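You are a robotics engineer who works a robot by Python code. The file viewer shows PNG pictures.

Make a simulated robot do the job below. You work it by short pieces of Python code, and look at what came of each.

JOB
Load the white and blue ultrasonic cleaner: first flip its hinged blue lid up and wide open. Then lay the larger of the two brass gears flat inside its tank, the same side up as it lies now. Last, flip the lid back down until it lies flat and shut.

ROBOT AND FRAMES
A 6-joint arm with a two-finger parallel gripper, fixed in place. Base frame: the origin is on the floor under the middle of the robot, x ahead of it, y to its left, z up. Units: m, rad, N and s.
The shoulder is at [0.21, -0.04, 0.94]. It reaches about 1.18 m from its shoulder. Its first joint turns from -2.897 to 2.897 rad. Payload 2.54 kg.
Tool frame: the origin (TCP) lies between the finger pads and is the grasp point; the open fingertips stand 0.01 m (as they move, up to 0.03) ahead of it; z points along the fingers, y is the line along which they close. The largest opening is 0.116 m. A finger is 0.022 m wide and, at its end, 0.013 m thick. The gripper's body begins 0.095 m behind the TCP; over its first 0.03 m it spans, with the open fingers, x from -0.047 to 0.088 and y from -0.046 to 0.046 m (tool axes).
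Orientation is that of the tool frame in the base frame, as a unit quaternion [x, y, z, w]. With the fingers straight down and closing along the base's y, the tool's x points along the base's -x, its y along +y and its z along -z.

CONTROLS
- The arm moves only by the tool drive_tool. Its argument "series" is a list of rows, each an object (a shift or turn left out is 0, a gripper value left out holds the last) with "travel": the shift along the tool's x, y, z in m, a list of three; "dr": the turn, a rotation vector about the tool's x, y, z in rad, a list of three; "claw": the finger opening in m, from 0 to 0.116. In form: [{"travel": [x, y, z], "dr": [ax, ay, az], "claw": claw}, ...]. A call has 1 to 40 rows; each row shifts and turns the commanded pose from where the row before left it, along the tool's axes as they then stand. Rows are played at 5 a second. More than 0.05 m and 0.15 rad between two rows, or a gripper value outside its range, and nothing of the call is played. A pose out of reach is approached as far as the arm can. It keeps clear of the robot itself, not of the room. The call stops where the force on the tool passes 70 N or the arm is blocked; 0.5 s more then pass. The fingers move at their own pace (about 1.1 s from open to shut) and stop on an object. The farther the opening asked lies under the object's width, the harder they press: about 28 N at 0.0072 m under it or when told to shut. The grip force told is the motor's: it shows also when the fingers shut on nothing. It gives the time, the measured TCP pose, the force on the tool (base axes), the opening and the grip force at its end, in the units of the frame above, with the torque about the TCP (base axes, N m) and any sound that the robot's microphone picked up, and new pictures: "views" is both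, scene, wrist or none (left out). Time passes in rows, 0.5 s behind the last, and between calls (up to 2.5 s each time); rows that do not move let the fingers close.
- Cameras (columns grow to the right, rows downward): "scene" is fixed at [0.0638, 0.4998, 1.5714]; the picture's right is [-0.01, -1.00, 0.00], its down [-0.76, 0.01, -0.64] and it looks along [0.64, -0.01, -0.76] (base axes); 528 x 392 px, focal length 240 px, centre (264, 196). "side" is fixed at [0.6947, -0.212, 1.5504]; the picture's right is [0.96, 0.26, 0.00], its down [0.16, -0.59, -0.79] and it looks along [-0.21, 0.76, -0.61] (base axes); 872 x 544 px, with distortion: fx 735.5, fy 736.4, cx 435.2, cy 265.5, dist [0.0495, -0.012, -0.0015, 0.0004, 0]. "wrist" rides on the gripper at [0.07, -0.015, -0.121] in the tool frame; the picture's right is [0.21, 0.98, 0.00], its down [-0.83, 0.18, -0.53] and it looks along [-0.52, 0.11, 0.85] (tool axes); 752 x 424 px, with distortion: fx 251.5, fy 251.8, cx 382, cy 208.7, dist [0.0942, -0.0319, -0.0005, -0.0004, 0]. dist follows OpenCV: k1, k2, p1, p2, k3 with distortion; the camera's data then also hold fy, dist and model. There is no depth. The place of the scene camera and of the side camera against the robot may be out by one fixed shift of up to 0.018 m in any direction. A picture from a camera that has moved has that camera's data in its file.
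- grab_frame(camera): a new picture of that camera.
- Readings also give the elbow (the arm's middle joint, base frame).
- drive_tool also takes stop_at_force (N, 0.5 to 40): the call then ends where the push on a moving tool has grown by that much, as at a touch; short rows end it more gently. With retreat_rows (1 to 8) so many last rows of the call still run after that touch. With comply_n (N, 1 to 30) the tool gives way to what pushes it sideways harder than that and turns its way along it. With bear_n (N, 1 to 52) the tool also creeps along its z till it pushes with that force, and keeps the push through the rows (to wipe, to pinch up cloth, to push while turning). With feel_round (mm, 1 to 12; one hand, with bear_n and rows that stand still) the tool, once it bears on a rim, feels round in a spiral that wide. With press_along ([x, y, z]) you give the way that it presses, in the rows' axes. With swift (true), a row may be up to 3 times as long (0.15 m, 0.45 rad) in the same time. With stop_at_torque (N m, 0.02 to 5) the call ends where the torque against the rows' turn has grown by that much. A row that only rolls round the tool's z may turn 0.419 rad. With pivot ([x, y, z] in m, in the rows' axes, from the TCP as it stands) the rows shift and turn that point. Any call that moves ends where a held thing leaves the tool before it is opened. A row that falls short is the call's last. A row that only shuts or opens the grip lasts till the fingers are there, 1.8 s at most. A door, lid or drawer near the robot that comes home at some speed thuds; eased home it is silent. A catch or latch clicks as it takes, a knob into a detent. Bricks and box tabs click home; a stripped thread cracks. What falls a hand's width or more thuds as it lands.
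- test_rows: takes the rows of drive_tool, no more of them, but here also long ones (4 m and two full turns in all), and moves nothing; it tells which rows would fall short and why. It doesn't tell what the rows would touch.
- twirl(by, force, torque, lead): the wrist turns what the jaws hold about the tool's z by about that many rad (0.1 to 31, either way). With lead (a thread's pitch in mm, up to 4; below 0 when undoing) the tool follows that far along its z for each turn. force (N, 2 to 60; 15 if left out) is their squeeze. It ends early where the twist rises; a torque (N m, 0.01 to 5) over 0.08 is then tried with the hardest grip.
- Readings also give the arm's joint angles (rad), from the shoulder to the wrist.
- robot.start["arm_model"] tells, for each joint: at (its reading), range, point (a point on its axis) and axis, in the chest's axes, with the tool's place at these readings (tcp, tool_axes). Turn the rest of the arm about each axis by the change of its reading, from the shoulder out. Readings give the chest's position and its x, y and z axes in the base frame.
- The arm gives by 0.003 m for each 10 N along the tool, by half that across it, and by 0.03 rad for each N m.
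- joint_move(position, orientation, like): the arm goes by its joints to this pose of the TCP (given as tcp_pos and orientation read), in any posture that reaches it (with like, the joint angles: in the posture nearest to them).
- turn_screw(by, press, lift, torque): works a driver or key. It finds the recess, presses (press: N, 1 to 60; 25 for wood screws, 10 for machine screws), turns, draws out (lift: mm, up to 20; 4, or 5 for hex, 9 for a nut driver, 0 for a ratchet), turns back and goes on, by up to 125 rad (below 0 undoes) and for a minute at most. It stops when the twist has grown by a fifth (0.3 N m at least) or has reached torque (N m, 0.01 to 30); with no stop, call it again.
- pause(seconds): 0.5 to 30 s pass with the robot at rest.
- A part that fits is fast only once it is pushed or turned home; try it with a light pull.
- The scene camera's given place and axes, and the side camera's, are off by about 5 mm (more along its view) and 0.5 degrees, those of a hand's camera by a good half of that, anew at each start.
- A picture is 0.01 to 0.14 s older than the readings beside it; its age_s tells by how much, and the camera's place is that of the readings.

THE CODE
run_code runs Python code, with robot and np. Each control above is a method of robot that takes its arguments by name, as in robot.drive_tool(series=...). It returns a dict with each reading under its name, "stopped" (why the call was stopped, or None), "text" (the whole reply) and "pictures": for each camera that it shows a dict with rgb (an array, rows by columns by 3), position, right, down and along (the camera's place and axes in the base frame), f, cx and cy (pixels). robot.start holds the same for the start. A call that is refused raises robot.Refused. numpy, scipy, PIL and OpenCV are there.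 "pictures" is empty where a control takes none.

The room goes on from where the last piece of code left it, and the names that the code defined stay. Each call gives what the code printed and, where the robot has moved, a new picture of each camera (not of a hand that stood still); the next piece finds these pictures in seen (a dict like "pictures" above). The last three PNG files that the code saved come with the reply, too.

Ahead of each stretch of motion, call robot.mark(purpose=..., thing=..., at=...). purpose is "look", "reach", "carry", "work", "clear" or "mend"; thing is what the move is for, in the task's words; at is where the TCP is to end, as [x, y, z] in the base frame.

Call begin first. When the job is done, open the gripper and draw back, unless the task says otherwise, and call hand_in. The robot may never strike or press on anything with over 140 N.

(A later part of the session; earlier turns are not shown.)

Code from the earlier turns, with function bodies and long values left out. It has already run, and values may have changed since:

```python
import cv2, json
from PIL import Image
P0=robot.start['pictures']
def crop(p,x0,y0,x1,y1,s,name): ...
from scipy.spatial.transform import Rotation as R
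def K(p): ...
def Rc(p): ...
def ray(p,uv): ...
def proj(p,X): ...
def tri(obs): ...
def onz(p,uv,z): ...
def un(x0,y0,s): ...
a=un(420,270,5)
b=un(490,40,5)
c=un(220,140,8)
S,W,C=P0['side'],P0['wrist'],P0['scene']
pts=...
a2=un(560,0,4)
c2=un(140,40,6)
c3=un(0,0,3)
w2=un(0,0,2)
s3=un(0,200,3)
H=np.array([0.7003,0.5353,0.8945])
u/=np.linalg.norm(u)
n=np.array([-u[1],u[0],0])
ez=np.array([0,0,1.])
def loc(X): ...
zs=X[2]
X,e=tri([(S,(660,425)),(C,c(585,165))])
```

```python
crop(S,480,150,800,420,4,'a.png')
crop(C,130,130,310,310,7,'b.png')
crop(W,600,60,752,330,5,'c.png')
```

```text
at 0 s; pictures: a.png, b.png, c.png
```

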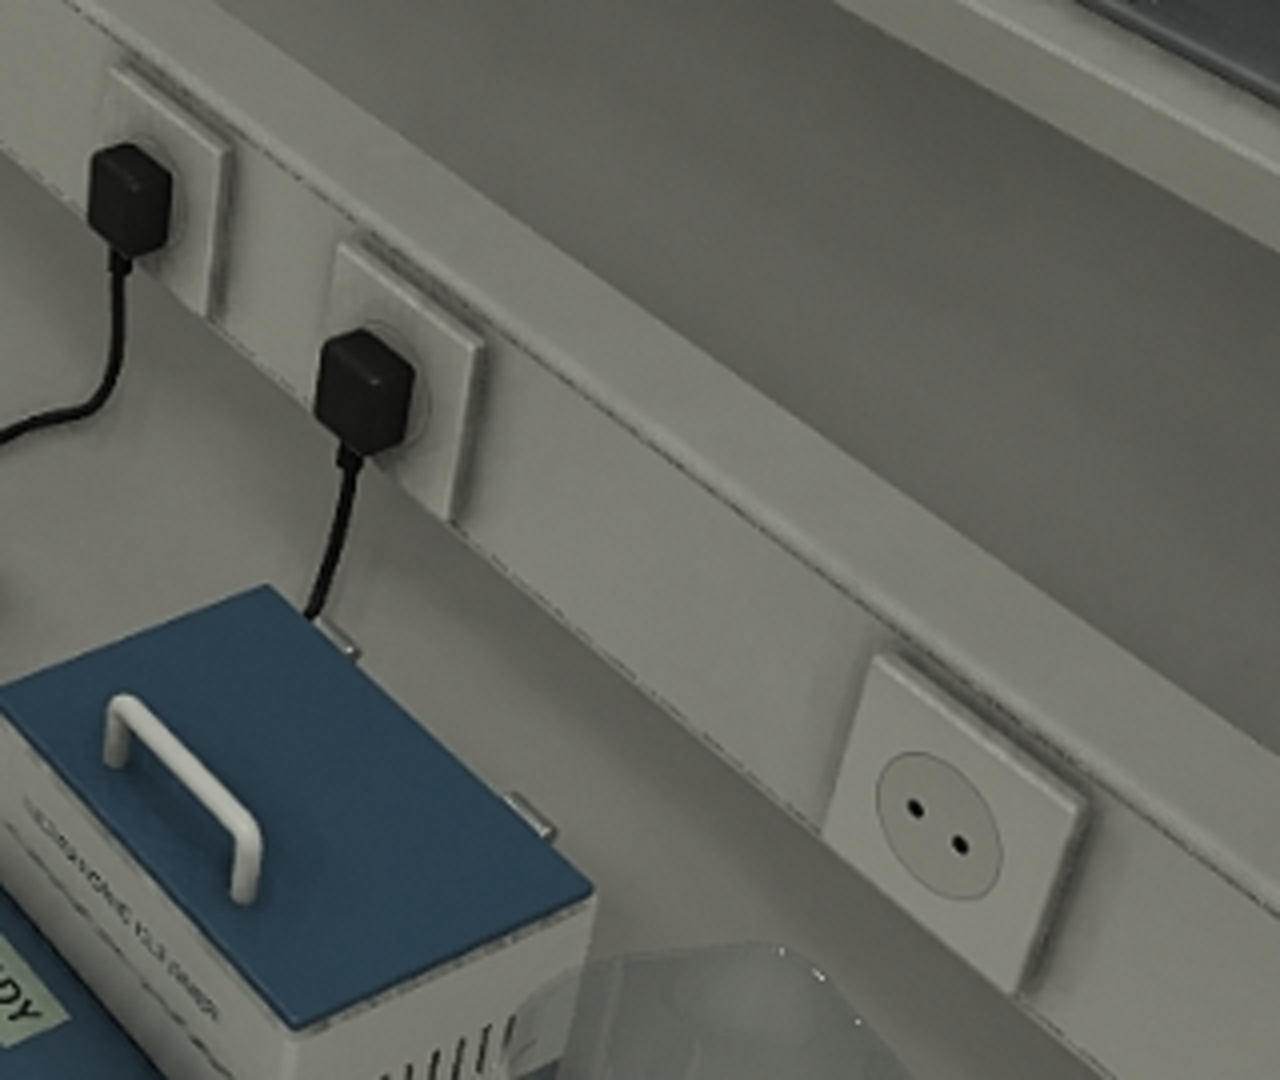

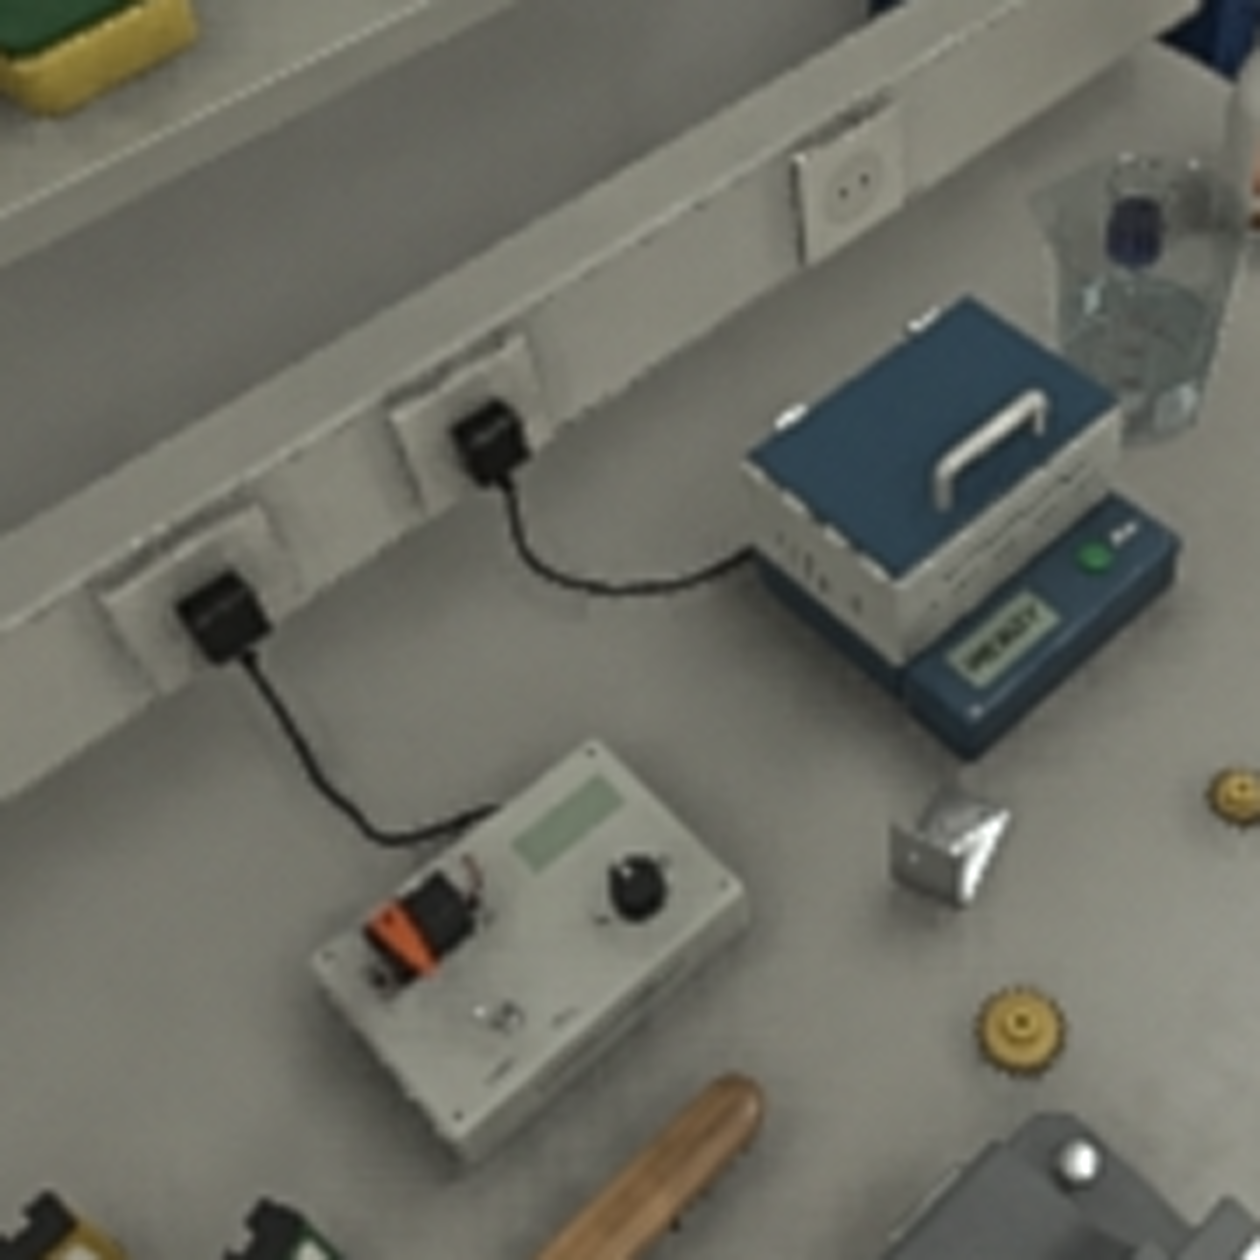

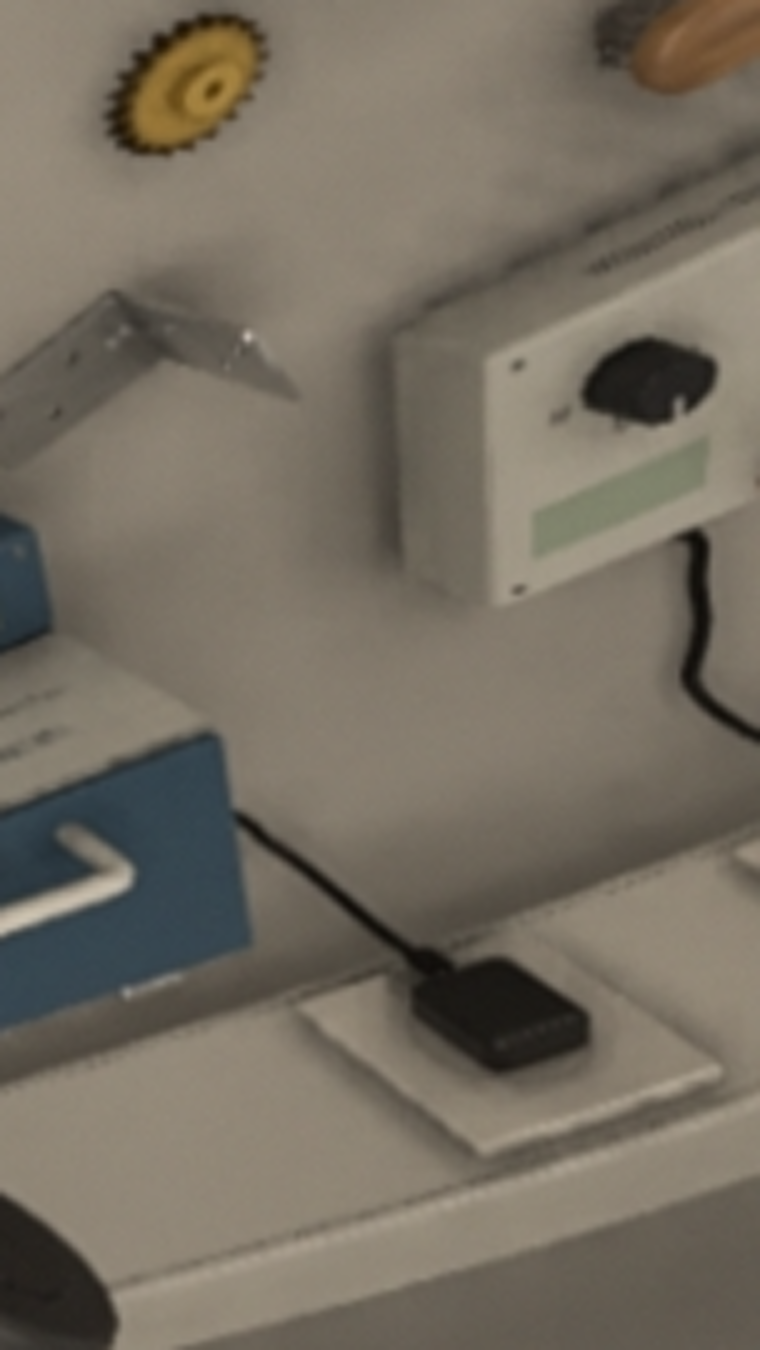

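```python
a4=un(480,150,4);c4=un(130,130,7);b4=un(600,60,5)
more={
'plateTL':dict(side=a4(339,243),scene=c4(392,412),wrist=b4(722,1070)),
'plateTR':dict(side=a4(476,349),scene=c4(522,340),wrist=b4(480,1152)),
'plateBR':dict(side=a4(445,520),wrist=b4(298,1008)),
'plugTR':dict(side=a4(374,381),scene=c4(508,423),wrist=b4(497,1046)),
'tstBR':dict(side=a2(0,0) and a(227,94),scene=c4(591,752),wrist=b4(518,589)),
'tstFR':dict(scene=c4(723,884),wrist=b4(517,365)),
'knob':dict(side=(411,287),scene=c4(638,885),wrist=b4(665,385)),
'servo':dict(side=(410,234),scene=c4(388,917)),
}
for k,v in more.items():
    X,e=tri([(P0[n_],uv) for n_,uv in v.items()]); print(k,loc(X),np.array(e))
def onn(p,uv,nn):
    o,d=ray(p,uv); return o+d*((nn-(o-H)@n)/(d@n))
for nn in(.118,.124):
  print('trunk top',[loc(onn(p,uv,nn)) for p,uv in[(S,a4(600,385)),(C,c4(640,222)),(W,b4(400,1203))]])
# hand side box: corners, tool frame
T0=np.array(robot.start['tcp_pos']);R0=R.from_quat(robot.start['orientation']).as_matrix()
def ony(p,uv,y):
    o,d=ray(p,uv); return o+d*((y-o[1])/d[1])
for yy in (-0.015,-0.02,-0.025):
    print(yy,[R0.T@(ony(S,s3(*uv),T0[1]+yy)-T0) for uv in[(645,400),(682,553),(580,540),(548,400)]], 'far',[R0.T@(ony(S,s3(*uv),T0[1]-yy)-T0) for uv in[(733,295),(762,440)]])
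print('body',[R0.T@(ony(S,s3(*uv),T0[1]-0.046)-T0) for uv in[(192,440),(385,481),(254,590),(437,630)]])
crop(C,420,30,528,190,7,'a.png')
crop(S,0,0,300,400,3,'b.png')
```

```text
plateTL [-0.211   0.1206  0.9261] [0.007  0.0077 0.0017]
plateTR [-0.1306  0.1215  0.9239] [0.0058 0.0044 0.0016]
plateBR [-0.1253  0.1108  0.8483] [0.0028 0.0028]
plugTR [-0.1602  0.1021  0.8969] [0.0057 0.0041 0.0016]
tstBR [-0.2342 -0.0438  0.8167] [0.0045 0.0049 0.0016]
tstFR [-0.2348 -0.1454  0.8173] [0.003 0.003]
knob [-0.2663 -0.1238  0.8294] [0.0046 0.0042 0.0025]
servo [-0.3608 -0.0709  0.8544] [0.0072 0.0072]
trunk top [array([-0.068 ,  0.118 ,  0.9422]), array([-0.0492,  0.118 ,  0.963 ]), array([-0.0944,  0.118 ,  0.9371])]
trunk top [array([-0.0735,  0.124 ,  0.9366]), array([-0.0454,  0.124 ,  0.9569]), array([-0.0967,  0.124 ,  0.934 ])]
-0.015 [array([-0.0411, -0.015 , -0.1381]), array([-0.041 , -0.015 , -0.1034]), array([-0.0215, -0.015 , -0.1012]), array([-0.023 , -0.015 , -0.1337])] far [array([-0.0405,  0.015 , -0.1353]), array([-0.0403,  0.015 , -0.1015])]
-0.02 [array([-0.0449, -0.02  , -0.1435]), array([-0.0448, -0.02  , -0.1095]), array([-0.0258, -0.02  , -0.1074]), array([-0.0273, -0.02  , -0.1392])] far [array([-0.0371,  0.02  , -0.1305]), array([-0.037,  0.02 , -0.096])]
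-0.025 [array([-0.0487, -0.025 , -0.1489]), array([-0.0486, -0.025 , -0.1157]), array([-0.0301, -0.025 , -0.1136]), array([-0.0315, -0.025 , -0.1447])] far [array([-0.0338,  0.025 , -0.1257]), array([-0.0336,  0.025 , -0.0905])]
body [array([ 0.0154, -0.046 , -0.144 ]), array([-0.017 , -0.046 , -0.1438]), array([ 0.0157, -0.046 , -0.1111]), array([-0.0169, -0.046 , -0.1112])]
at 0 s; pictures: a.png, b.png
```

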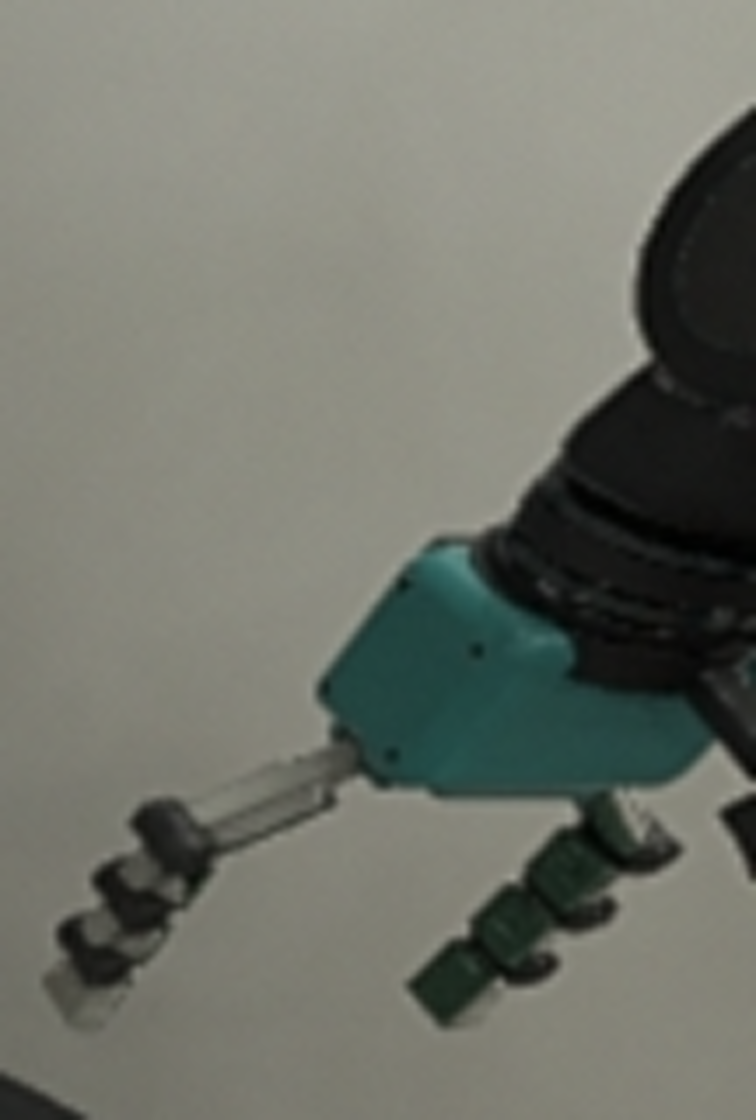

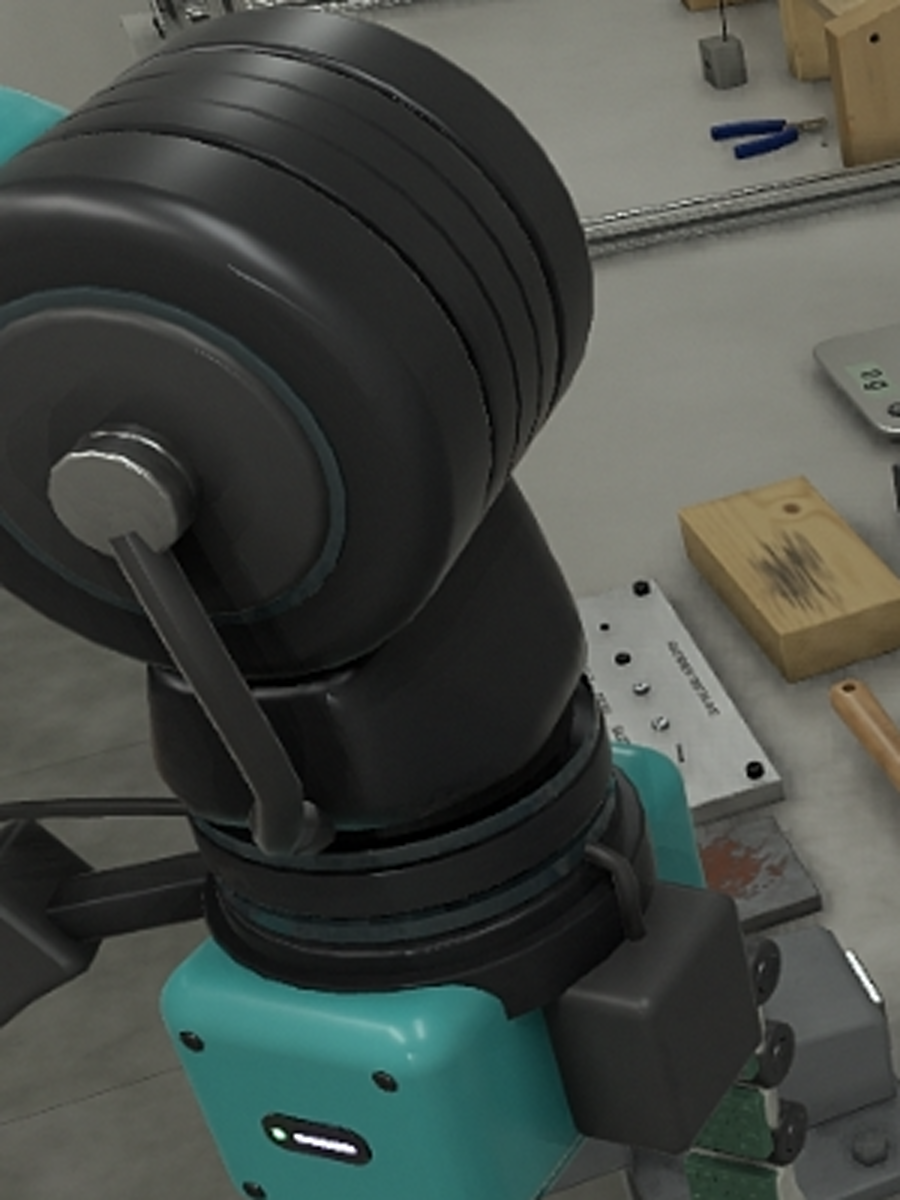

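```python
from scipy.spatial.transform import Slerp
from scipy.interpolate import CubicSpline, PchipInterpolator
def setframe(H_,u_):
    global H,u,n,E
    H=np.array(H_);u=np.array(u_)/np.linalg.norm(u_);n=np.array([-u[1],u[0],0]);E=np.array([u,n,ez]).T
setframe(H,u)
def glob(l): return np.array([H[0],H[1],0])+E@np.array(l,float)
def gripframe(th,beta,uu=-0.035,rf=0.1007,hn=0.0265):
    th=np.radians(th);be=np.radians(beta)
    N=n*np.sin(th)+ez*np.cos(th);F=-n*np.cos(th)+ez*np.sin(th)
    z=np.cos(be)*u-np.sin(be)*N;x=-(np.sin(be)*u+np.cos(be)*N)
    return H+uu*u+rf*F+hn*N,np.array([x,np.cross(z,x),z]).T
SH=np.array([0.2106,-0.0407,0.9405]);L1=np.hypot(0.2051,0.3951);fa=np.hypot(0.4728,0.1114);fo=0.0842;L2=np.hypot(fa,fo)
def ik(p,Rm):
    Wc=p-0.245*Rm[:,2];d=Wc-SH;az=np.arctan2(d[1],d[0]);r=np.hypot(d[0],d[1]);D=np.linalg.norm(d);el=np.arctan2(d[2],r)
    if D>L1+L2: return None
    A=np.arccos((L1**2+D**2-L2**2)/(2*L1*D));B=np.arccos((L2**2+D**2-L1**2)/(2*L2*D));G=np.pi-A-B
    q2=np.pi/2-(el+A);pit=el-B-np.arctan2(fo,fa)
    er=np.array([np.cos(az),np.sin(az),0]);et=np.array([-np.sin(az),np.cos(az),0])
    f=er*np.cos(pit)+ez*np.sin(pit);up=-er*np.sin(pit)+ez*np.cos(pit)
    z=Rm[:,2];q6=np.arccos(z@f);q5=np.arctan2(z@et,-z@up)
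    ax=np.cross(f,z);ax/=np.linalg.norm(ax)
    y=Rm[:,1];q7=np.arctan2(np.cross(ax,y)@z,ax@y)
    return dict(q=np.array([-az,q2,G+0.093,q5,q6,q7]),Wc=Wc,f=f,ax=ax,elbow=SH+L1*(er*np.cos(el+A)+ez*np.sin(el+A)))
print(ik(T0,R0)['q'],robot.start['joint angles'])
for be in(10,5,0,-5):
  for th in(0,30,60,90,105,115):
    p,Rm=gripframe(th,be);s=ik(p,Rm);print(be,th,s['q'],loc(s['Wc']),np.degrees(np.arcsin(s['f'][2])).round())
def torows(p,Rm,poses):
    rows=[]
    for it in poses:
        q,Q=it[0],it[1]
        r=dict(travel=(Rm.T@(q-p)).tolist(),dr=R.from_matrix(Rm.T@Q).as_rotvec().tolist())
        if len(it)>2 and it[2] is not None: r['claw']=float(it[2])
        rows.append(r);p,Rm=q,Q
    return rows
poses=[gripframe(0,5)]+[gripframe(t,5-t/20) for t in range(10,121,10)]
print(robot.test_rows(series=torows(T0,R0,poses))['text'])
```

```text
[-0.2333 -0.4773  1.3548  0.      1.5675  0.2333] [-0.232, -0.478, 0.0, 1.356, 0.0, 1.571, 0.23]
10 0 [-1.2621  0.83    1.8963 -1.1026  1.7788  2.4327] [-0.2763 -0.1007  0.9635] -44.0
10 30 [-1.2335  0.8678  2.0607 -1.106   1.8934  1.8019] [-0.2763 -0.0527  1.0046] -37.0
10 60 [-1.201   0.9895  2.3041 -1.1819  2.0087  1.151 ] [-0.2763  0.0094  1.0162] -30.0
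10 90 [-1.1737  1.1763  2.6018 -1.3222  2.0859  0.4757] [-0.2763  0.069   0.9952] -23.0
10 105 [-1.1638  1.2878  2.7661 -1.4068  2.1013  0.131 ] [-0.2763  0.0928  0.9739] -20.0
10 115 [-1.1588  1.3678  2.8817 -1.4646  2.1018 -0.1002] [-0.2763  0.1051  0.9566] -18.0
5 0 [-1.2654  0.8606  1.8995 -1.152   1.8358  2.4455] [-0.2791 -0.1007  0.9424] -46.0
5 30 [-1.2428  0.8711  2.0243 -1.1766  1.904   1.8144] [-0.2791 -0.0633  0.9863] -39.0
5 60 [-1.2133  0.9605  2.2287 -1.2422  1.9673  1.1671] [-0.2791 -0.0089  1.0056] -33.0
5 90 [-1.186   1.1136  2.4856 -1.3356  2.0071  0.5158] [-0.2791  0.0479  0.9952] -27.0
5 105 [-1.1752  1.2062  2.6244 -1.3861  2.0151  0.1927] [-0.2791  0.0723  0.9794] -24.0
5 115 [-1.1695  1.2712  2.7175 -1.4187  2.0159 -0.0201] [-0.2791  0.0859  0.9655] -22.0
0 0 [-1.2665  0.8908  1.9019 -1.2014  1.8931  2.4559] [-0.28   -0.1007  0.921 ] -47.0
0 30 [-1.2502  0.8746  1.9872 -1.2474  1.9166  1.827 ] [-0.28   -0.074   0.9678] -41.0
0 60 [-1.224   0.9329  2.1553 -1.3045  1.9288  1.1851] [-0.28   -0.0274  0.995 ] -35.0
0 90 [-1.1969  1.0565  2.3805 -1.3581  1.9306  0.5502] [-0.28    0.0265  0.9952] -29.0
0 105 [-1.1853  1.1358  2.505  -1.3809  1.9296  0.239 ] [-0.28    0.0517  0.9849] -27.0
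0 115 [-1.1787  1.1927  2.5891 -1.3942  1.9287  0.0347] [-0.28    0.0666  0.9746] -25.0
-5 0 [-1.2654  0.9205  1.9034 -1.2512  1.9506  2.4638] [-0.2791 -0.1007  0.8996] -49.0
-5 30 [-1.2555  0.8785  1.9497 -1.3186  1.9312  1.8394] [-0.2791 -0.0846  0.9493] -44.0
-5 60 [-1.233   0.9067  2.0837 -1.369   1.8933  1.205 ] [-0.2791 -0.0459  0.9843] -38.0
-5 90 [-1.2062  1.0033  2.2833 -1.3877  1.8562  0.5818] [-0.2791  0.0051  0.9952] -32.0
-5 105 [-1.1937  1.0719  2.3986 -1.3863  1.8447  0.2771] [-0.2791  0.031   0.9904] -29.0
-5 115 [-1.1863  1.123   2.4784 -1.3825  1.8409  0.0769] [-0.2791  0.0472  0.9836] -28.0
would fall short: row 1, 2, 3, 4, 5, 6, 7, 8 (row 1: joint 5 at its end (1 is at the shoulder); short by 0.025 m and 0.087 rad; another posture of the arm reaches the last pose)
at 0 s; pictures: scene, wrist, side
```

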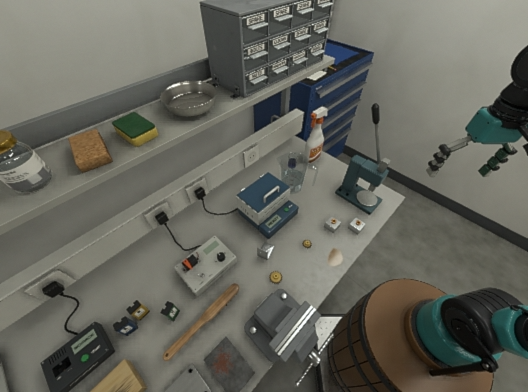

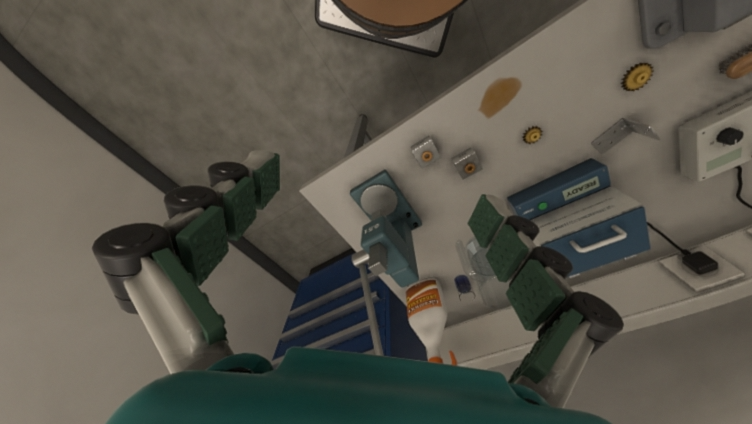

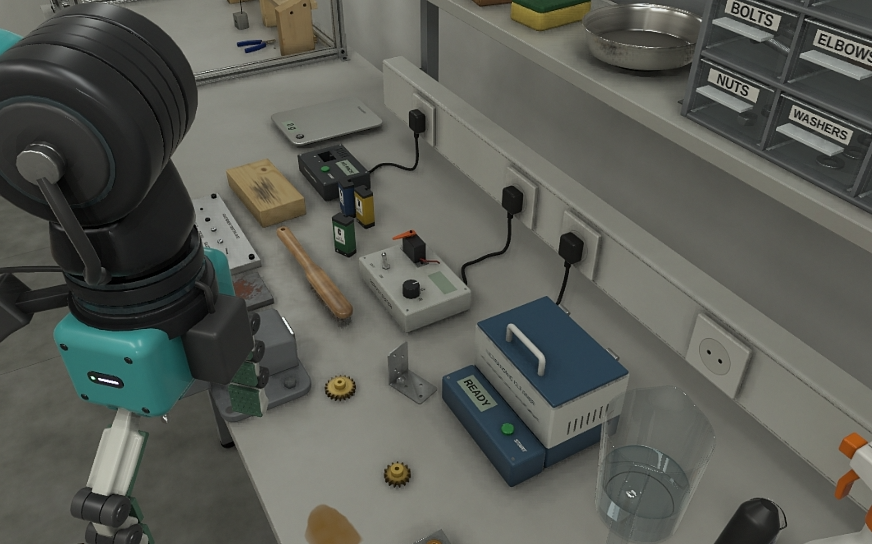

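```python
def tool(zl,xl):
    z=E@np.array(zl,float);z/=np.linalg.norm(z);x=E@np.array(xl,float);x-=z*(x@z);x/=np.linalg.norm(x)
    return np.array([x,np.cross(z,x),z]).T
mid=(glob([-0.03,-0.25,1.05]),gripframe(0,60)[1])
print(ik(*mid)['q'])
for be in (40,30,20,10,5,0):
  for th in (0,45,100):
    t=robot.test_rows(series=torows(T0,R0,[mid,gripframe(0,40),gripframe(th,be)]))['text']
    s=ik(*gripframe(th,be))
    print(be,th,None if s is None else s['q'],t)
```

```text
[-1.1877  0.1563  1.5783 -0.4845  1.4031  2.1198]
40 0 [-1.1954  0.651   1.861  -0.7852  1.444   2.2963] every row is in reach
40 45 [-1.1207  1.0039  2.497  -0.7149  2.0845  1.4584] would fall short: row 3 (row 3: joint 5 at its end (1 is at the shoulder); short by 0.053 m and 0.541 rad; no clear posture reaches the last pose from here; it does with the tool turned by [0.489, 0.157, -0.052] rad about the base axes)
40 100 None would fall short: row 3 (row 3: joint 5 at its end (1 is at the shoulder); short by 0.136 m and 1.501 rad; no clear posture reaches the last pose from here)
30 0 [-1.2264  0.7086  1.8755 -0.8975  1.5535  2.3544] every row is in reach
30 45 [-1.1577  0.9749  2.3943 -0.857   2.0366  1.4527] would fall short: row 3 (row 3: joint 5 at its end (1 is at the shoulder); short by 0.053 m and 0.541 rad; no clear posture reaches the last pose from here; it does with the tool turned by [0.471, 0.209, -0.035] rad about the base axes)
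30 100 None would fall short: row 3 (row 3: joint 5 at its end (1 is at the shoulder); short by 0.133 m and 1.466 rad; no clear posture reaches the last pose from here; it does with the tool turned by [0.07, 0.07, 0.524] rad about the base axes)
20 0 [-1.2487  0.7688  1.8874 -1.0022  1.6654  2.3992] every row is in reach
20 45 [-1.1902  0.9462  2.2856 -0.9961  1.9918  1.4606] would fall short: row 3 (row 3: joint 5 at its end (1 is at the shoulder); short by 0.053 m and 0.593 rad; no clear posture reaches the last pose from here; it does with the tool turned by [0.192, 0.052, 0.175] rad about the base axes)
20 100 None would fall short: row 3 (row 3: joint 5 at its end (1 is at the shoulder); short by 0.132 m and 1.466 rad; no clear posture reaches the last pose from here; it does with the tool turned by [0.07, 0.07, 0.524] rad about the base axes)
10 0 [-1.2621  0.83    1.8963 -1.1026  1.7788  2.4327] would fall short: row 3 (row 3: joint 5 at its end (1 is at the shoulder); short by 0.001 m and 0.122 rad; no clear posture reaches the last pose from here; it does with the tool turned by [0.192, 0.192, 0.0] rad about the base axes)
10 45 [-1.2171  0.9192  2.1742 -1.1348  1.9535  1.4794] would fall short: row 3 (row 3: joint 5 at its end (1 is at the shoulder); short by 0.051 m and 0.611 rad; no clear posture reaches the last pose from here; it does with the tool turned by [0.157, 0.105, 0.175] rad about the base axes)
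10 100 [-1.1668  1.2495  2.7102 -1.3781  2.0981  0.2463] would fall short: row 3 (row 3: joint 5 at its end (1 is at the shoulder); short by 0.129 m and 1.449 rad; no clear posture reaches the last pose from here; it does with the tool turned by [0.035, 0.035, 0.262] rad about the base axes)
5 0 [-1.2654  0.8606  1.8995 -1.152   1.8358  2.4455] would fall short: row 3 (row 3: joint 5 at its end (1 is at the shoulder); short by 0.002 m and 0.192 rad; no clear posture reaches the last pose from here; it does with the tool turned by [0.192, 0.192, 0.0] rad about the base axes)
5 45 [-1.2283  0.9065  2.1182 -1.2048  1.9376  1.4919] would fall short: row 3 (row 3: joint 5 at its end (1 is at the shoulder); short by 0.052 m and 0.646 rad; no clear posture reaches the last pose from here; it does with the tool turned by [0.14, 0.122, 0.192] rad about the base axes)
5 100 [-1.1786  1.1745  2.5778 -1.3693  2.0134  0.3   ] would fall short: row 3 (row 3: joint 5 at its end (1 is at the shoulder); short by 0.123 m and 1.414 rad; no clear posture reaches the last pose from here; it does with the tool turned by [-0.192, -0.157, 0.052] rad about the base axes)
0 0 [-1.2665  0.8908  1.9019 -1.2014  1.8931  2.4559] would fall short: row 3 (row 3: joint 5 at its end (1 is at the shoulder); short by 0.002 m and 0.279 rad; no clear posture reaches the last pose from here; it does with the tool turned by [0.14, 0.122, 0.192] rad about the base axes)
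0 45 [-1.2377  0.8946  2.0624 -1.2756  1.9243  1.5062] would fall short: row 3 (row 3: joint 5 at its end (1 is at the shoulder); short by 0.049 m and 0.646 rad; no clear posture reaches the last pose from here; it does with the tool turned by [0.192, 0.192, 0.0] rad about the base axes)
0 100 [-1.1889  1.1084  2.463  -1.3736  1.93    0.3422] would fall short: row 3 (row 3: joint 5 at its end (1 is at the shoulder); short by 0.118 m and 1.379 rad; another posture of the arm reaches the last pose)
at 0 s; pictures: scene, wrist, side
```

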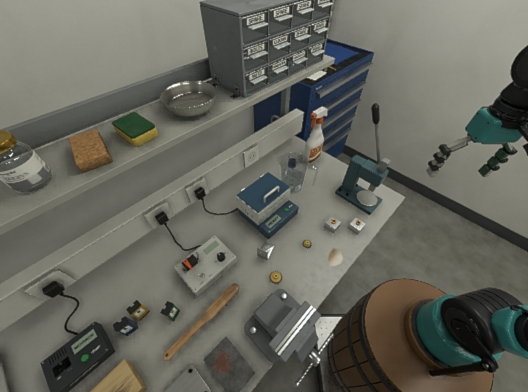

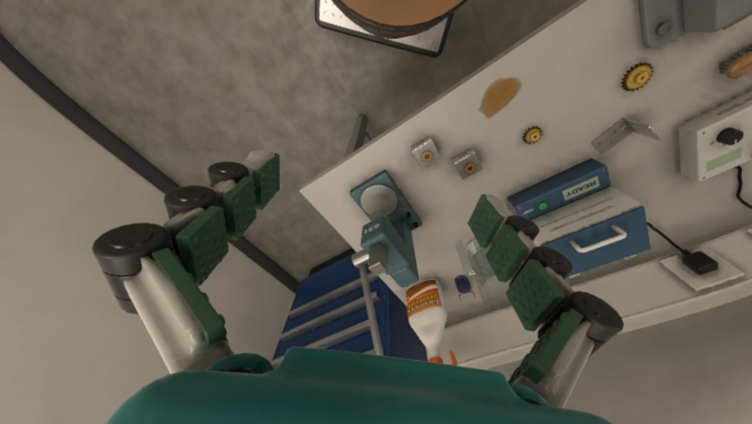

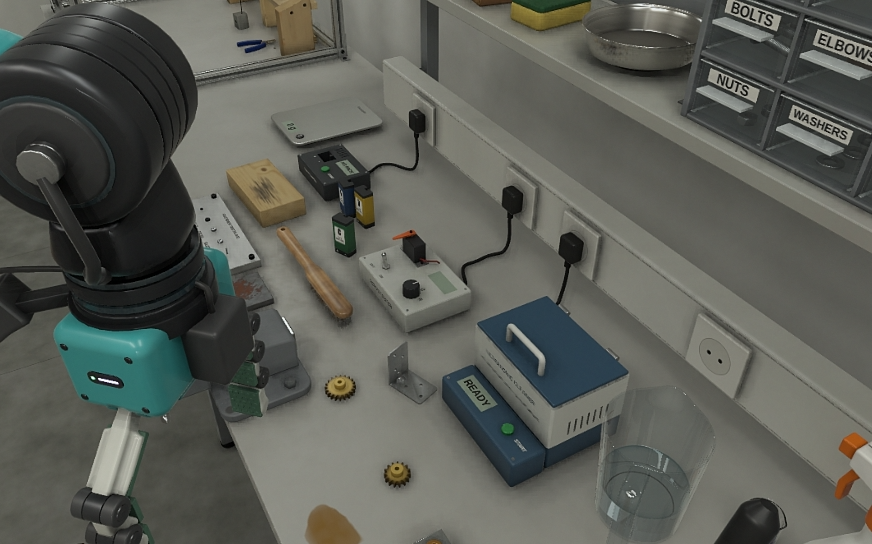

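```python
import time,re
def fk_w(s,q5,q6,q7):
    # keep the wrist centre of solution s, set wrist angles
    f=s['f'];az=-s['q'][0];et=np.array([-np.sin(az),np.cos(az),0]);up=np.cross(f,et)
    z=f*np.cos(q6)+np.sin(q6)*(-up*np.cos(q5)+et*np.sin(q5))
    ax=np.cross(f,z);ax/=np.linalg.norm(ax)
    y=R.from_rotvec(z*q7).apply(ax);x=np.cross(y,z)
    return s['Wc']+0.245*z,np.array([x,y,z]).T
s0=ik(T0,R0)
t0=time.time()
for q7 in(-2.4,-1.57,-0.8,0,0.4,0.8,1.2,1.57,2.0,2.4,2.8):
    poses=[fk_w(s0,0,1.3,0.23),fk_w(s0,0,1.3,q7/2),fk_w(s0,0,1.3,q7)]+[fk_w(s0,0,q6,q7) for q6 in np.arange(1.5,2.11,0.05)]
    print(q7,robot.test_rows(series=torows(T0,R0,poses))['text'][:200])
print(time.time()-t0)
```

```text
-2.4 would fall short: row 16 (row 16: joint 5 at its end (1 is at the shoulder); short by 0.013 m and 0.087 rad; no clear posture reaches the last pose from here; it does with the tool turned by [0.209, -
-1.57 would fall short: row 16 (row 16: joint 5 at its end (1 is at the shoulder); short by 0.012 m and 0.087 rad; no clear posture reaches the last pose from here; it does with the tool turned by [0.052, -
-0.8 would fall short: row 16 (row 16: joint 5 at its end (1 is at the shoulder); short by 0.013 m and 0.087 rad; no clear posture reaches the last pose from here; it does with the tool turned by [-0.105, 
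0 would fall short: row 16 (row 16: joint 5 at its end (1 is at the shoulder); short by 0.012 m and 0.087 rad; no clear posture reaches the last pose from here; it does with the tool turned by [0.192, -
0.4 would fall short: row 16 (row 16: joint 5 at its end (1 is at the shoulder); short by 0.013 m and 0.087 rad; no clear posture reaches the last pose from here; it does with the tool turned by [0.14, -0
0.8 would fall short: row 16 (row 16: joint 5 at its end (1 is at the shoulder); short by 0.013 m and 0.087 rad; no clear posture reaches the last pose from here; it does with the tool turned by [0.192, -
1.2 would fall short: row 16 (row 16: joint 5 at its end (1 is at the shoulder); short by 0.012 m and 0.087 rad; no clear posture reaches the last pose from here; it does with the tool turned by [0.14, -0
1.57 would fall short: row 16 (row 16: joint 5 at its end (1 is at the shoulder); short by 0.013 m and 0.087 rad; no clear posture reaches the last pose from here; it does with the tool turned by [0.192, -
2.0 would fall short: row 16 (row 16: joint 5 at its end (1 is at the shoulder); short by 0.012 m and 0.087 rad; no clear posture reaches the last pose from here; it does with the tool turned by [0.14, -0
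2.4 would fall short: row 16 (row 16: joint 5 at its end (1 is at the shoulder); short by 0.012 m and 0.087 rad; no clear posture reaches the last pose from here; it does with the tool turned by [0.192, -
2.8 would fall short: row 16 (row 16: joint 5 at its end (1 is at the shoulder); short by 0.013 m and 0.087 rad; no clear posture reaches the last pose from here; it does with the tool turned by [0.122, -
2.421196937561035
at 0 s; pictures: scene, wrist, side
```

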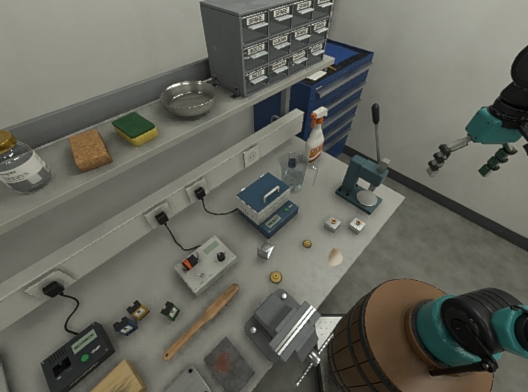

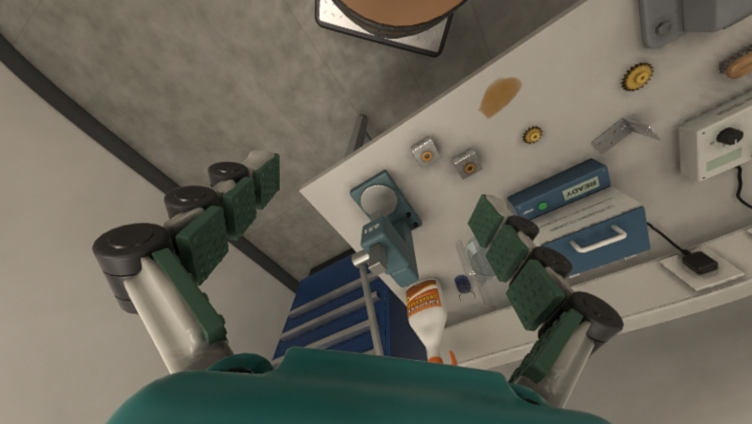

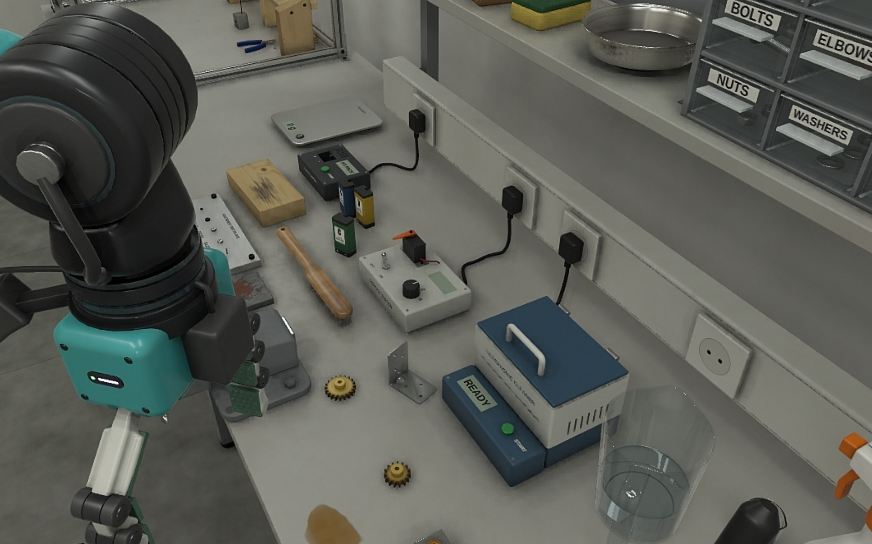

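```python
from scipy.spatial.transform import RotationSpline
def ik(p,Rm):
    Wc=p-0.245*Rm[:,2];d=Wc-SH;az=np.arctan2(d[1],d[0])
    f=np.array([np.cos(az),np.sin(az),0]);et=np.array([-np.sin(az),np.cos(az),0])
    z=Rm[:,2];q6=np.arccos(z@f);q5=np.arctan2(z@et,-z[2])
    ax=np.cross(f,z);ax/=np.linalg.norm(ax);y=Rm[:,1];q7=np.arctan2(np.cross(ax,y)@z,ax@y)
    return dict(q=np.array([-az,q5,q6,q7]),Wc=Wc,f=f,ax=ax,r=np.hypot(d[0],d[1]))
G=dict(uu=-0.035,rf=0.1007,hn=0.0245,back=0.018)
def gf(th,a_,f_,extra=0.0,dN=0.0,dF=0.0):
    th=np.radians(th)
    N=n*np.sin(th)+ez*np.cos(th);F=-n*np.cos(th)+ez*np.sin(th)
    z=u-a_*N-f_*F;z/=np.linalg.norm(z)
    y=np.cross(N,z);y/=np.linalg.norm(y);x=np.cross(y,z)
    P=H+G['uu']*u+(G['rf']+dF)*F+(G['hn']+dN)*N
    return P-(G['back']+extra)*z,np.array([x,y,z]).T
def a_of(th): return np.interp(th,[0,20,90,120],[0.10,0.07,-0.04,-0.11])
for th in(0,10,20,30,45,60,75,90,105,120):
    s=ik(*gf(th,a_of(th),0.17));print(th,s['q'],loc(s['Wc']),round(s['r'],3))
def path(keys,v=0.035,w=0.11,claw=None,ease=True,nmin=3):
    P=np.array([k[0] for k in keys]);Q=R.from_matrix([k[1] for k in keys])
    d=np.maximum(np.linalg.norm(np.diff(P,axis=0),axis=1)/v,(Q[:-1].inv()*Q[1:]).magnitude()/w)
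    s=np.r_[0,np.cumsum(np.maximum(d,1e-3))]
    ps=PchipInterpolator(s,P@E) ; rs=RotationSpline(s,Q) if len(keys)>2 else Slerp(s,Q)
    g=np.linspace(0,s[-1],400);pp=ps(g)@E.T;qq=rs(g)
    c_=np.r_[0,np.cumsum(np.maximum(np.linalg.norm(np.diff(pp,axis=0),axis=1)/v,(qq[:-1].inv()*qq[1:]).magnitude()/w))]
    m=max(nmin,int(np.ceil(c_[-1]))+(3 if ease else 0))
    wt=np.ones(m)
    if ease: wt=np.minimum(1,np.minimum(np.arange(1,m+1),np.arange(m,0,-1))/3.5)
    t=np.interp(np.cumsum(wt)/wt.sum()*c_[-1],c_,g).clip(0,s[-1])
    return [(ps(x)@E.T,rs(x).as_matrix(),claw(i/(m-1)) if callable(claw) else claw) for i,x in enumerate(t)]
M1=(glob([-0.065,-0.17,1.03]),gf(0,1.25,0.25)[1])
PRE=gf(0,0.35,0.22,extra=0.035,dN=0.015)
full=path([(T0,R0),M1,PRE,gf(0,a_of(0),0.17)])
for q in full[::2]: print(loc(q[0]),ik(q[0],q[1])['q'],loc(ik(q[0],q[1])['Wc']))
print(len(full))
print(robot.test_rows(series=torows(T0,R0,full[1::2]+[full[-1]]+[gf(t,a_of(t),0.17) for t in range(10,121,10)]))['text'])
```

```text
0 [-1.3119 -1.4658  1.9312  1.608 ] [-0.293  -0.1446  0.9448] 0.706
10 [-1.3051 -1.4512  1.9407  1.4411] [-0.2934 -0.1344  0.9654] 0.715
20 [-1.2965 -1.4393  1.9481  1.2729] [-0.2937 -0.1214  0.984 ] 0.726
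30 [-1.2865 -1.4303  1.9532  1.1032] [-0.2939 -0.106   1.0002] 0.74
45 [-1.2699 -1.4192  1.9573  0.8473] [-0.2942 -0.0794  1.0198] 0.763
60 [-1.2523 -1.4095  1.9587  0.5903] [-0.2943 -0.0496  1.0331] 0.79
75 [-1.2347 -1.3996  1.9593  0.3333] [-0.2942 -0.0179  1.0396] 0.818
90 [-1.218  -1.3887  1.9617  0.0768] [-0.2941  0.0141  1.0392] 0.847
105 [-1.2038 -1.3746  1.9581 -0.178 ] [-0.2936  0.0424  1.0329] 0.872
120 [-1.1908 -1.3547  1.9617 -0.43  ] [-0.2928  0.0689  1.0216] 0.896
[ 0.2043 -0.5059  1.1721] [-0.2703 -0.0053  1.5621  0.2782] [ 0.2022 -0.5071  1.417 ]
[ 0.172  -0.4706  1.1642] [-0.4493 -0.0403  1.5275  0.5009] [ 0.1593 -0.4774  1.4088]
[ 0.1273 -0.4211  1.1514] [-0.6688 -0.1042  1.505   0.7929] [ 0.1002 -0.4343  1.3946]
[ 0.0833 -0.3717  1.1362] [-0.843  -0.1751  1.5076  1.0496] [ 0.0417 -0.3898  1.3769]
[ 0.0405 -0.3222  1.1179] [-0.9772 -0.2508  1.5285  1.2723] [-0.017  -0.3442  1.355 ]
[ 0.     -0.2724  1.0957] [-1.0826 -0.339   1.5651  1.4669] [-0.0774 -0.298   1.3268]
[-0.0365 -0.2223  1.0681] [-1.1709 -0.4598  1.6217  1.6329] [-0.1417 -0.2521  1.2874]
[-0.0627 -0.1757  1.0349] [-1.2467 -0.6444  1.7034  1.7418] [-0.2076 -0.2122  1.229 ]
[-0.0746 -0.1445  1.0041] [-1.2977 -0.8496  1.78    1.7591] [-0.2562 -0.1891  1.1623]
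[-0.082  -0.1221  0.9732] [-1.3316 -1.0605  1.8494  1.7282] [-0.2924 -0.1722  1.0883]
[-0.0817 -0.1091  0.9442] [-1.3448 -1.2762  1.9131  1.6713] [-0.3123 -0.1576  1.0112]
[-0.0583 -0.1042  0.9246] [-1.3188 -1.4339  1.9306  1.6186] [-0.2976 -0.1464  0.9559]
24
every row is in reach
at 0 s; pictures: scene, wrist, side
```

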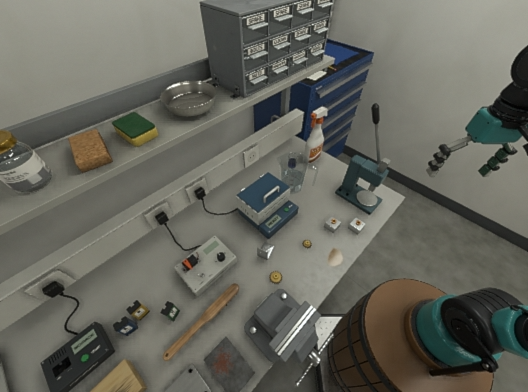

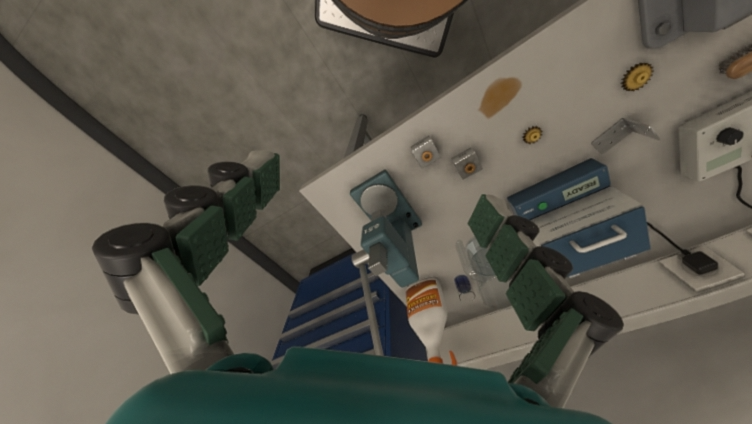

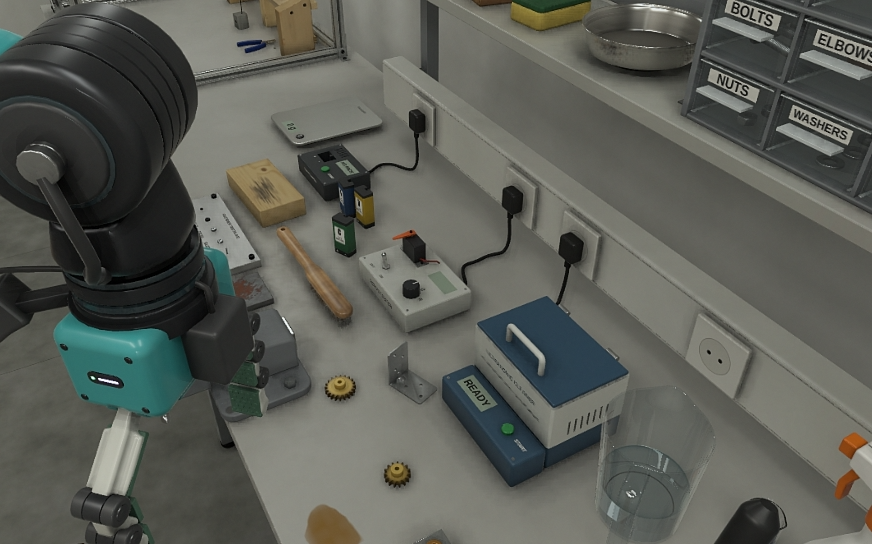

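```python
CMD=[T0.copy(),R0.copy()]
LOG=[]
def meas(r): return np.array(r['tcp_pos']),R.from_quat(r['orientation']).as_matrix()
def go(poses,**kw):
    global LAST
    rows=torows(CMD[0],CMD[1],poses)
    r=robot.drive_tool(series=rows,**kw);LAST=r;LOG.append(r)
    p,Q=meas(r)
    print('stopped',r['stopped'],'| tcp loc',loc(p),'err',E.T@(p-poses[-1][0]),'rot err',E.T@R.from_matrix(Q@poses[-1][1].T).as_rotvec())
    print(' F loc',E.T@np.array(r['contact_force']),'T',E.T@np.array(r['ft_torque']),'w',r['gripper_width'],r['gripper_force'],'q',r['joint angles'])
    if r['stopped'] is None: CMD[0],CMD[1]=poses[-1][0].copy(),poses[-1][1].copy()
    else: CMD[0],CMD[1]=p,Q
    extra=[l for l in r['text'].split('\n') if not re.match(r'(time|tcp_pos|orientation|contact_force|ft_torque|gripper_|joint angles|elbow|chest)',l)]
    if extra: print(extra)
    return r
robot.mark(purpose='reach',thing="handle of the cleaner's blue lid",at=gf(0,a_of(0),0.17)[0].tolist())
r=go(path([(T0,R0),M1],claw=0.034))
print(r['text'])
```

```text
stopped None | tcp loc [-0.0653 -0.1702  1.0307] err [-0.0003 -0.0002  0.0007] rot err [-0.0011  0.0039  0.0031]
 F loc [-0.426   0.4225  1.8   ] T [ 0.0002 -0.0566  0.01  ] w 0.0336 0.0 q [-1.255, 0.325, 0.0, 1.932, -0.674, 1.712, 1.747]
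["joints allow a turn about the tool's z of: [1.222, -4.712]"]
time: 4.5
tcp_pos: [0.5335, 0.4618, 1.0307]
orientation: [0.252, 0.908, -0.09, 0.324]
contact_force: [0.0, 0.6, 1.8]
ft_torque: [-0.04, -0.04, 0.01]
gripper_width: 0.0336
gripper_force: 0.0
joint angles: [-1.255, 0.325, 0.0, 1.932, -0.674, 1.712, 1.747]
elbow: [0.2544, 0.0952, 1.3647]
joints allow a turn about the tool's z of: [1.222, -4.712]
chest position: [0.2109, 0.0011, 0.9393]
chest axes: [[1.0, 0.0, -0.0006], [0.0, 1.0, -0.0012], [0.0006, 0.0012, 1.0]]
at 4 s; pictures: scene, wrist, side
```

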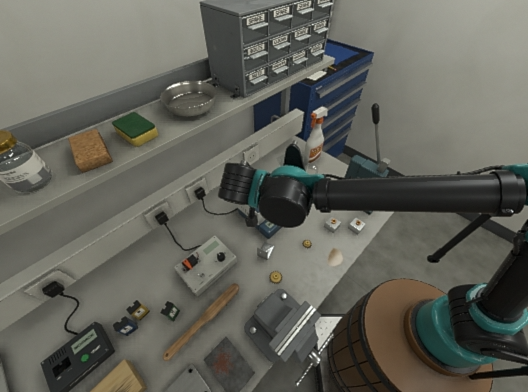

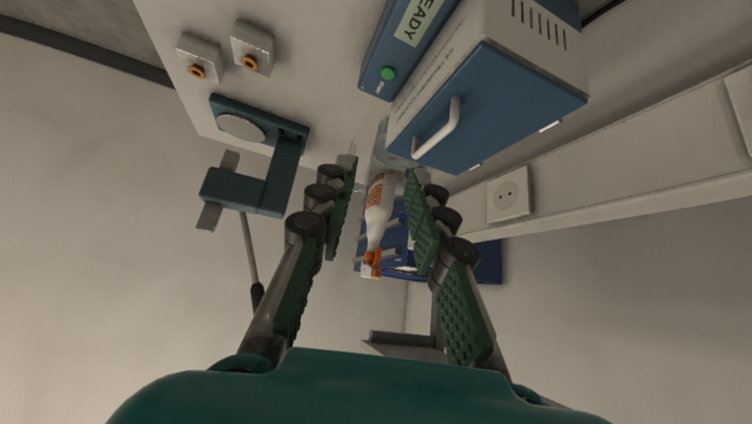

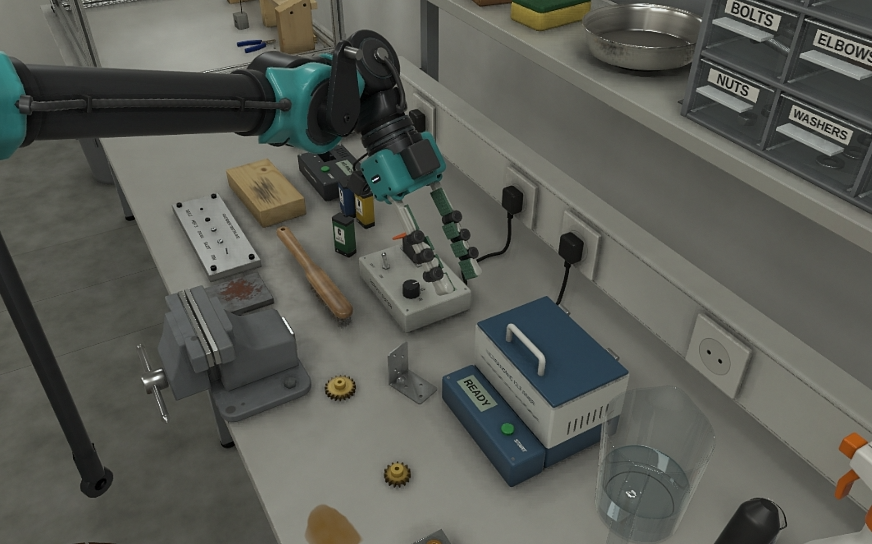

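```python
P1=dict(seen);pose1=meas(LAST)
crop(P1['wrist'],340,0,610,200,5,'a.png')
crop(P1['side'],230,20,500,310,4,'b.png')
crop(P1['wrist'],240,130,520,380,4,'c.png')
print({k:v for k,v in P1['wrist'].items() if k!='rgb'})
```

```text
{'position': array([0.4126, 0.5165, 1.0802]), 'right': array([ 0.3621,  0.9223, -0.1354]), 'down': array([ 0.352 , -0.0007,  0.9361]), 'along': array([ 0.8632, -0.3866, -0.3249]), 'f': 251.5, 'cx': 382.0, 'cy': 208.7, 'fy': 251.8, 'dist': array([ 0.0942, -0.0319, -0.0005, -0.0004,  0.    ]), 'model': 'radial', 'age_s': 0.027}
at 4 s; pictures: a.png, b.png, c.png
```

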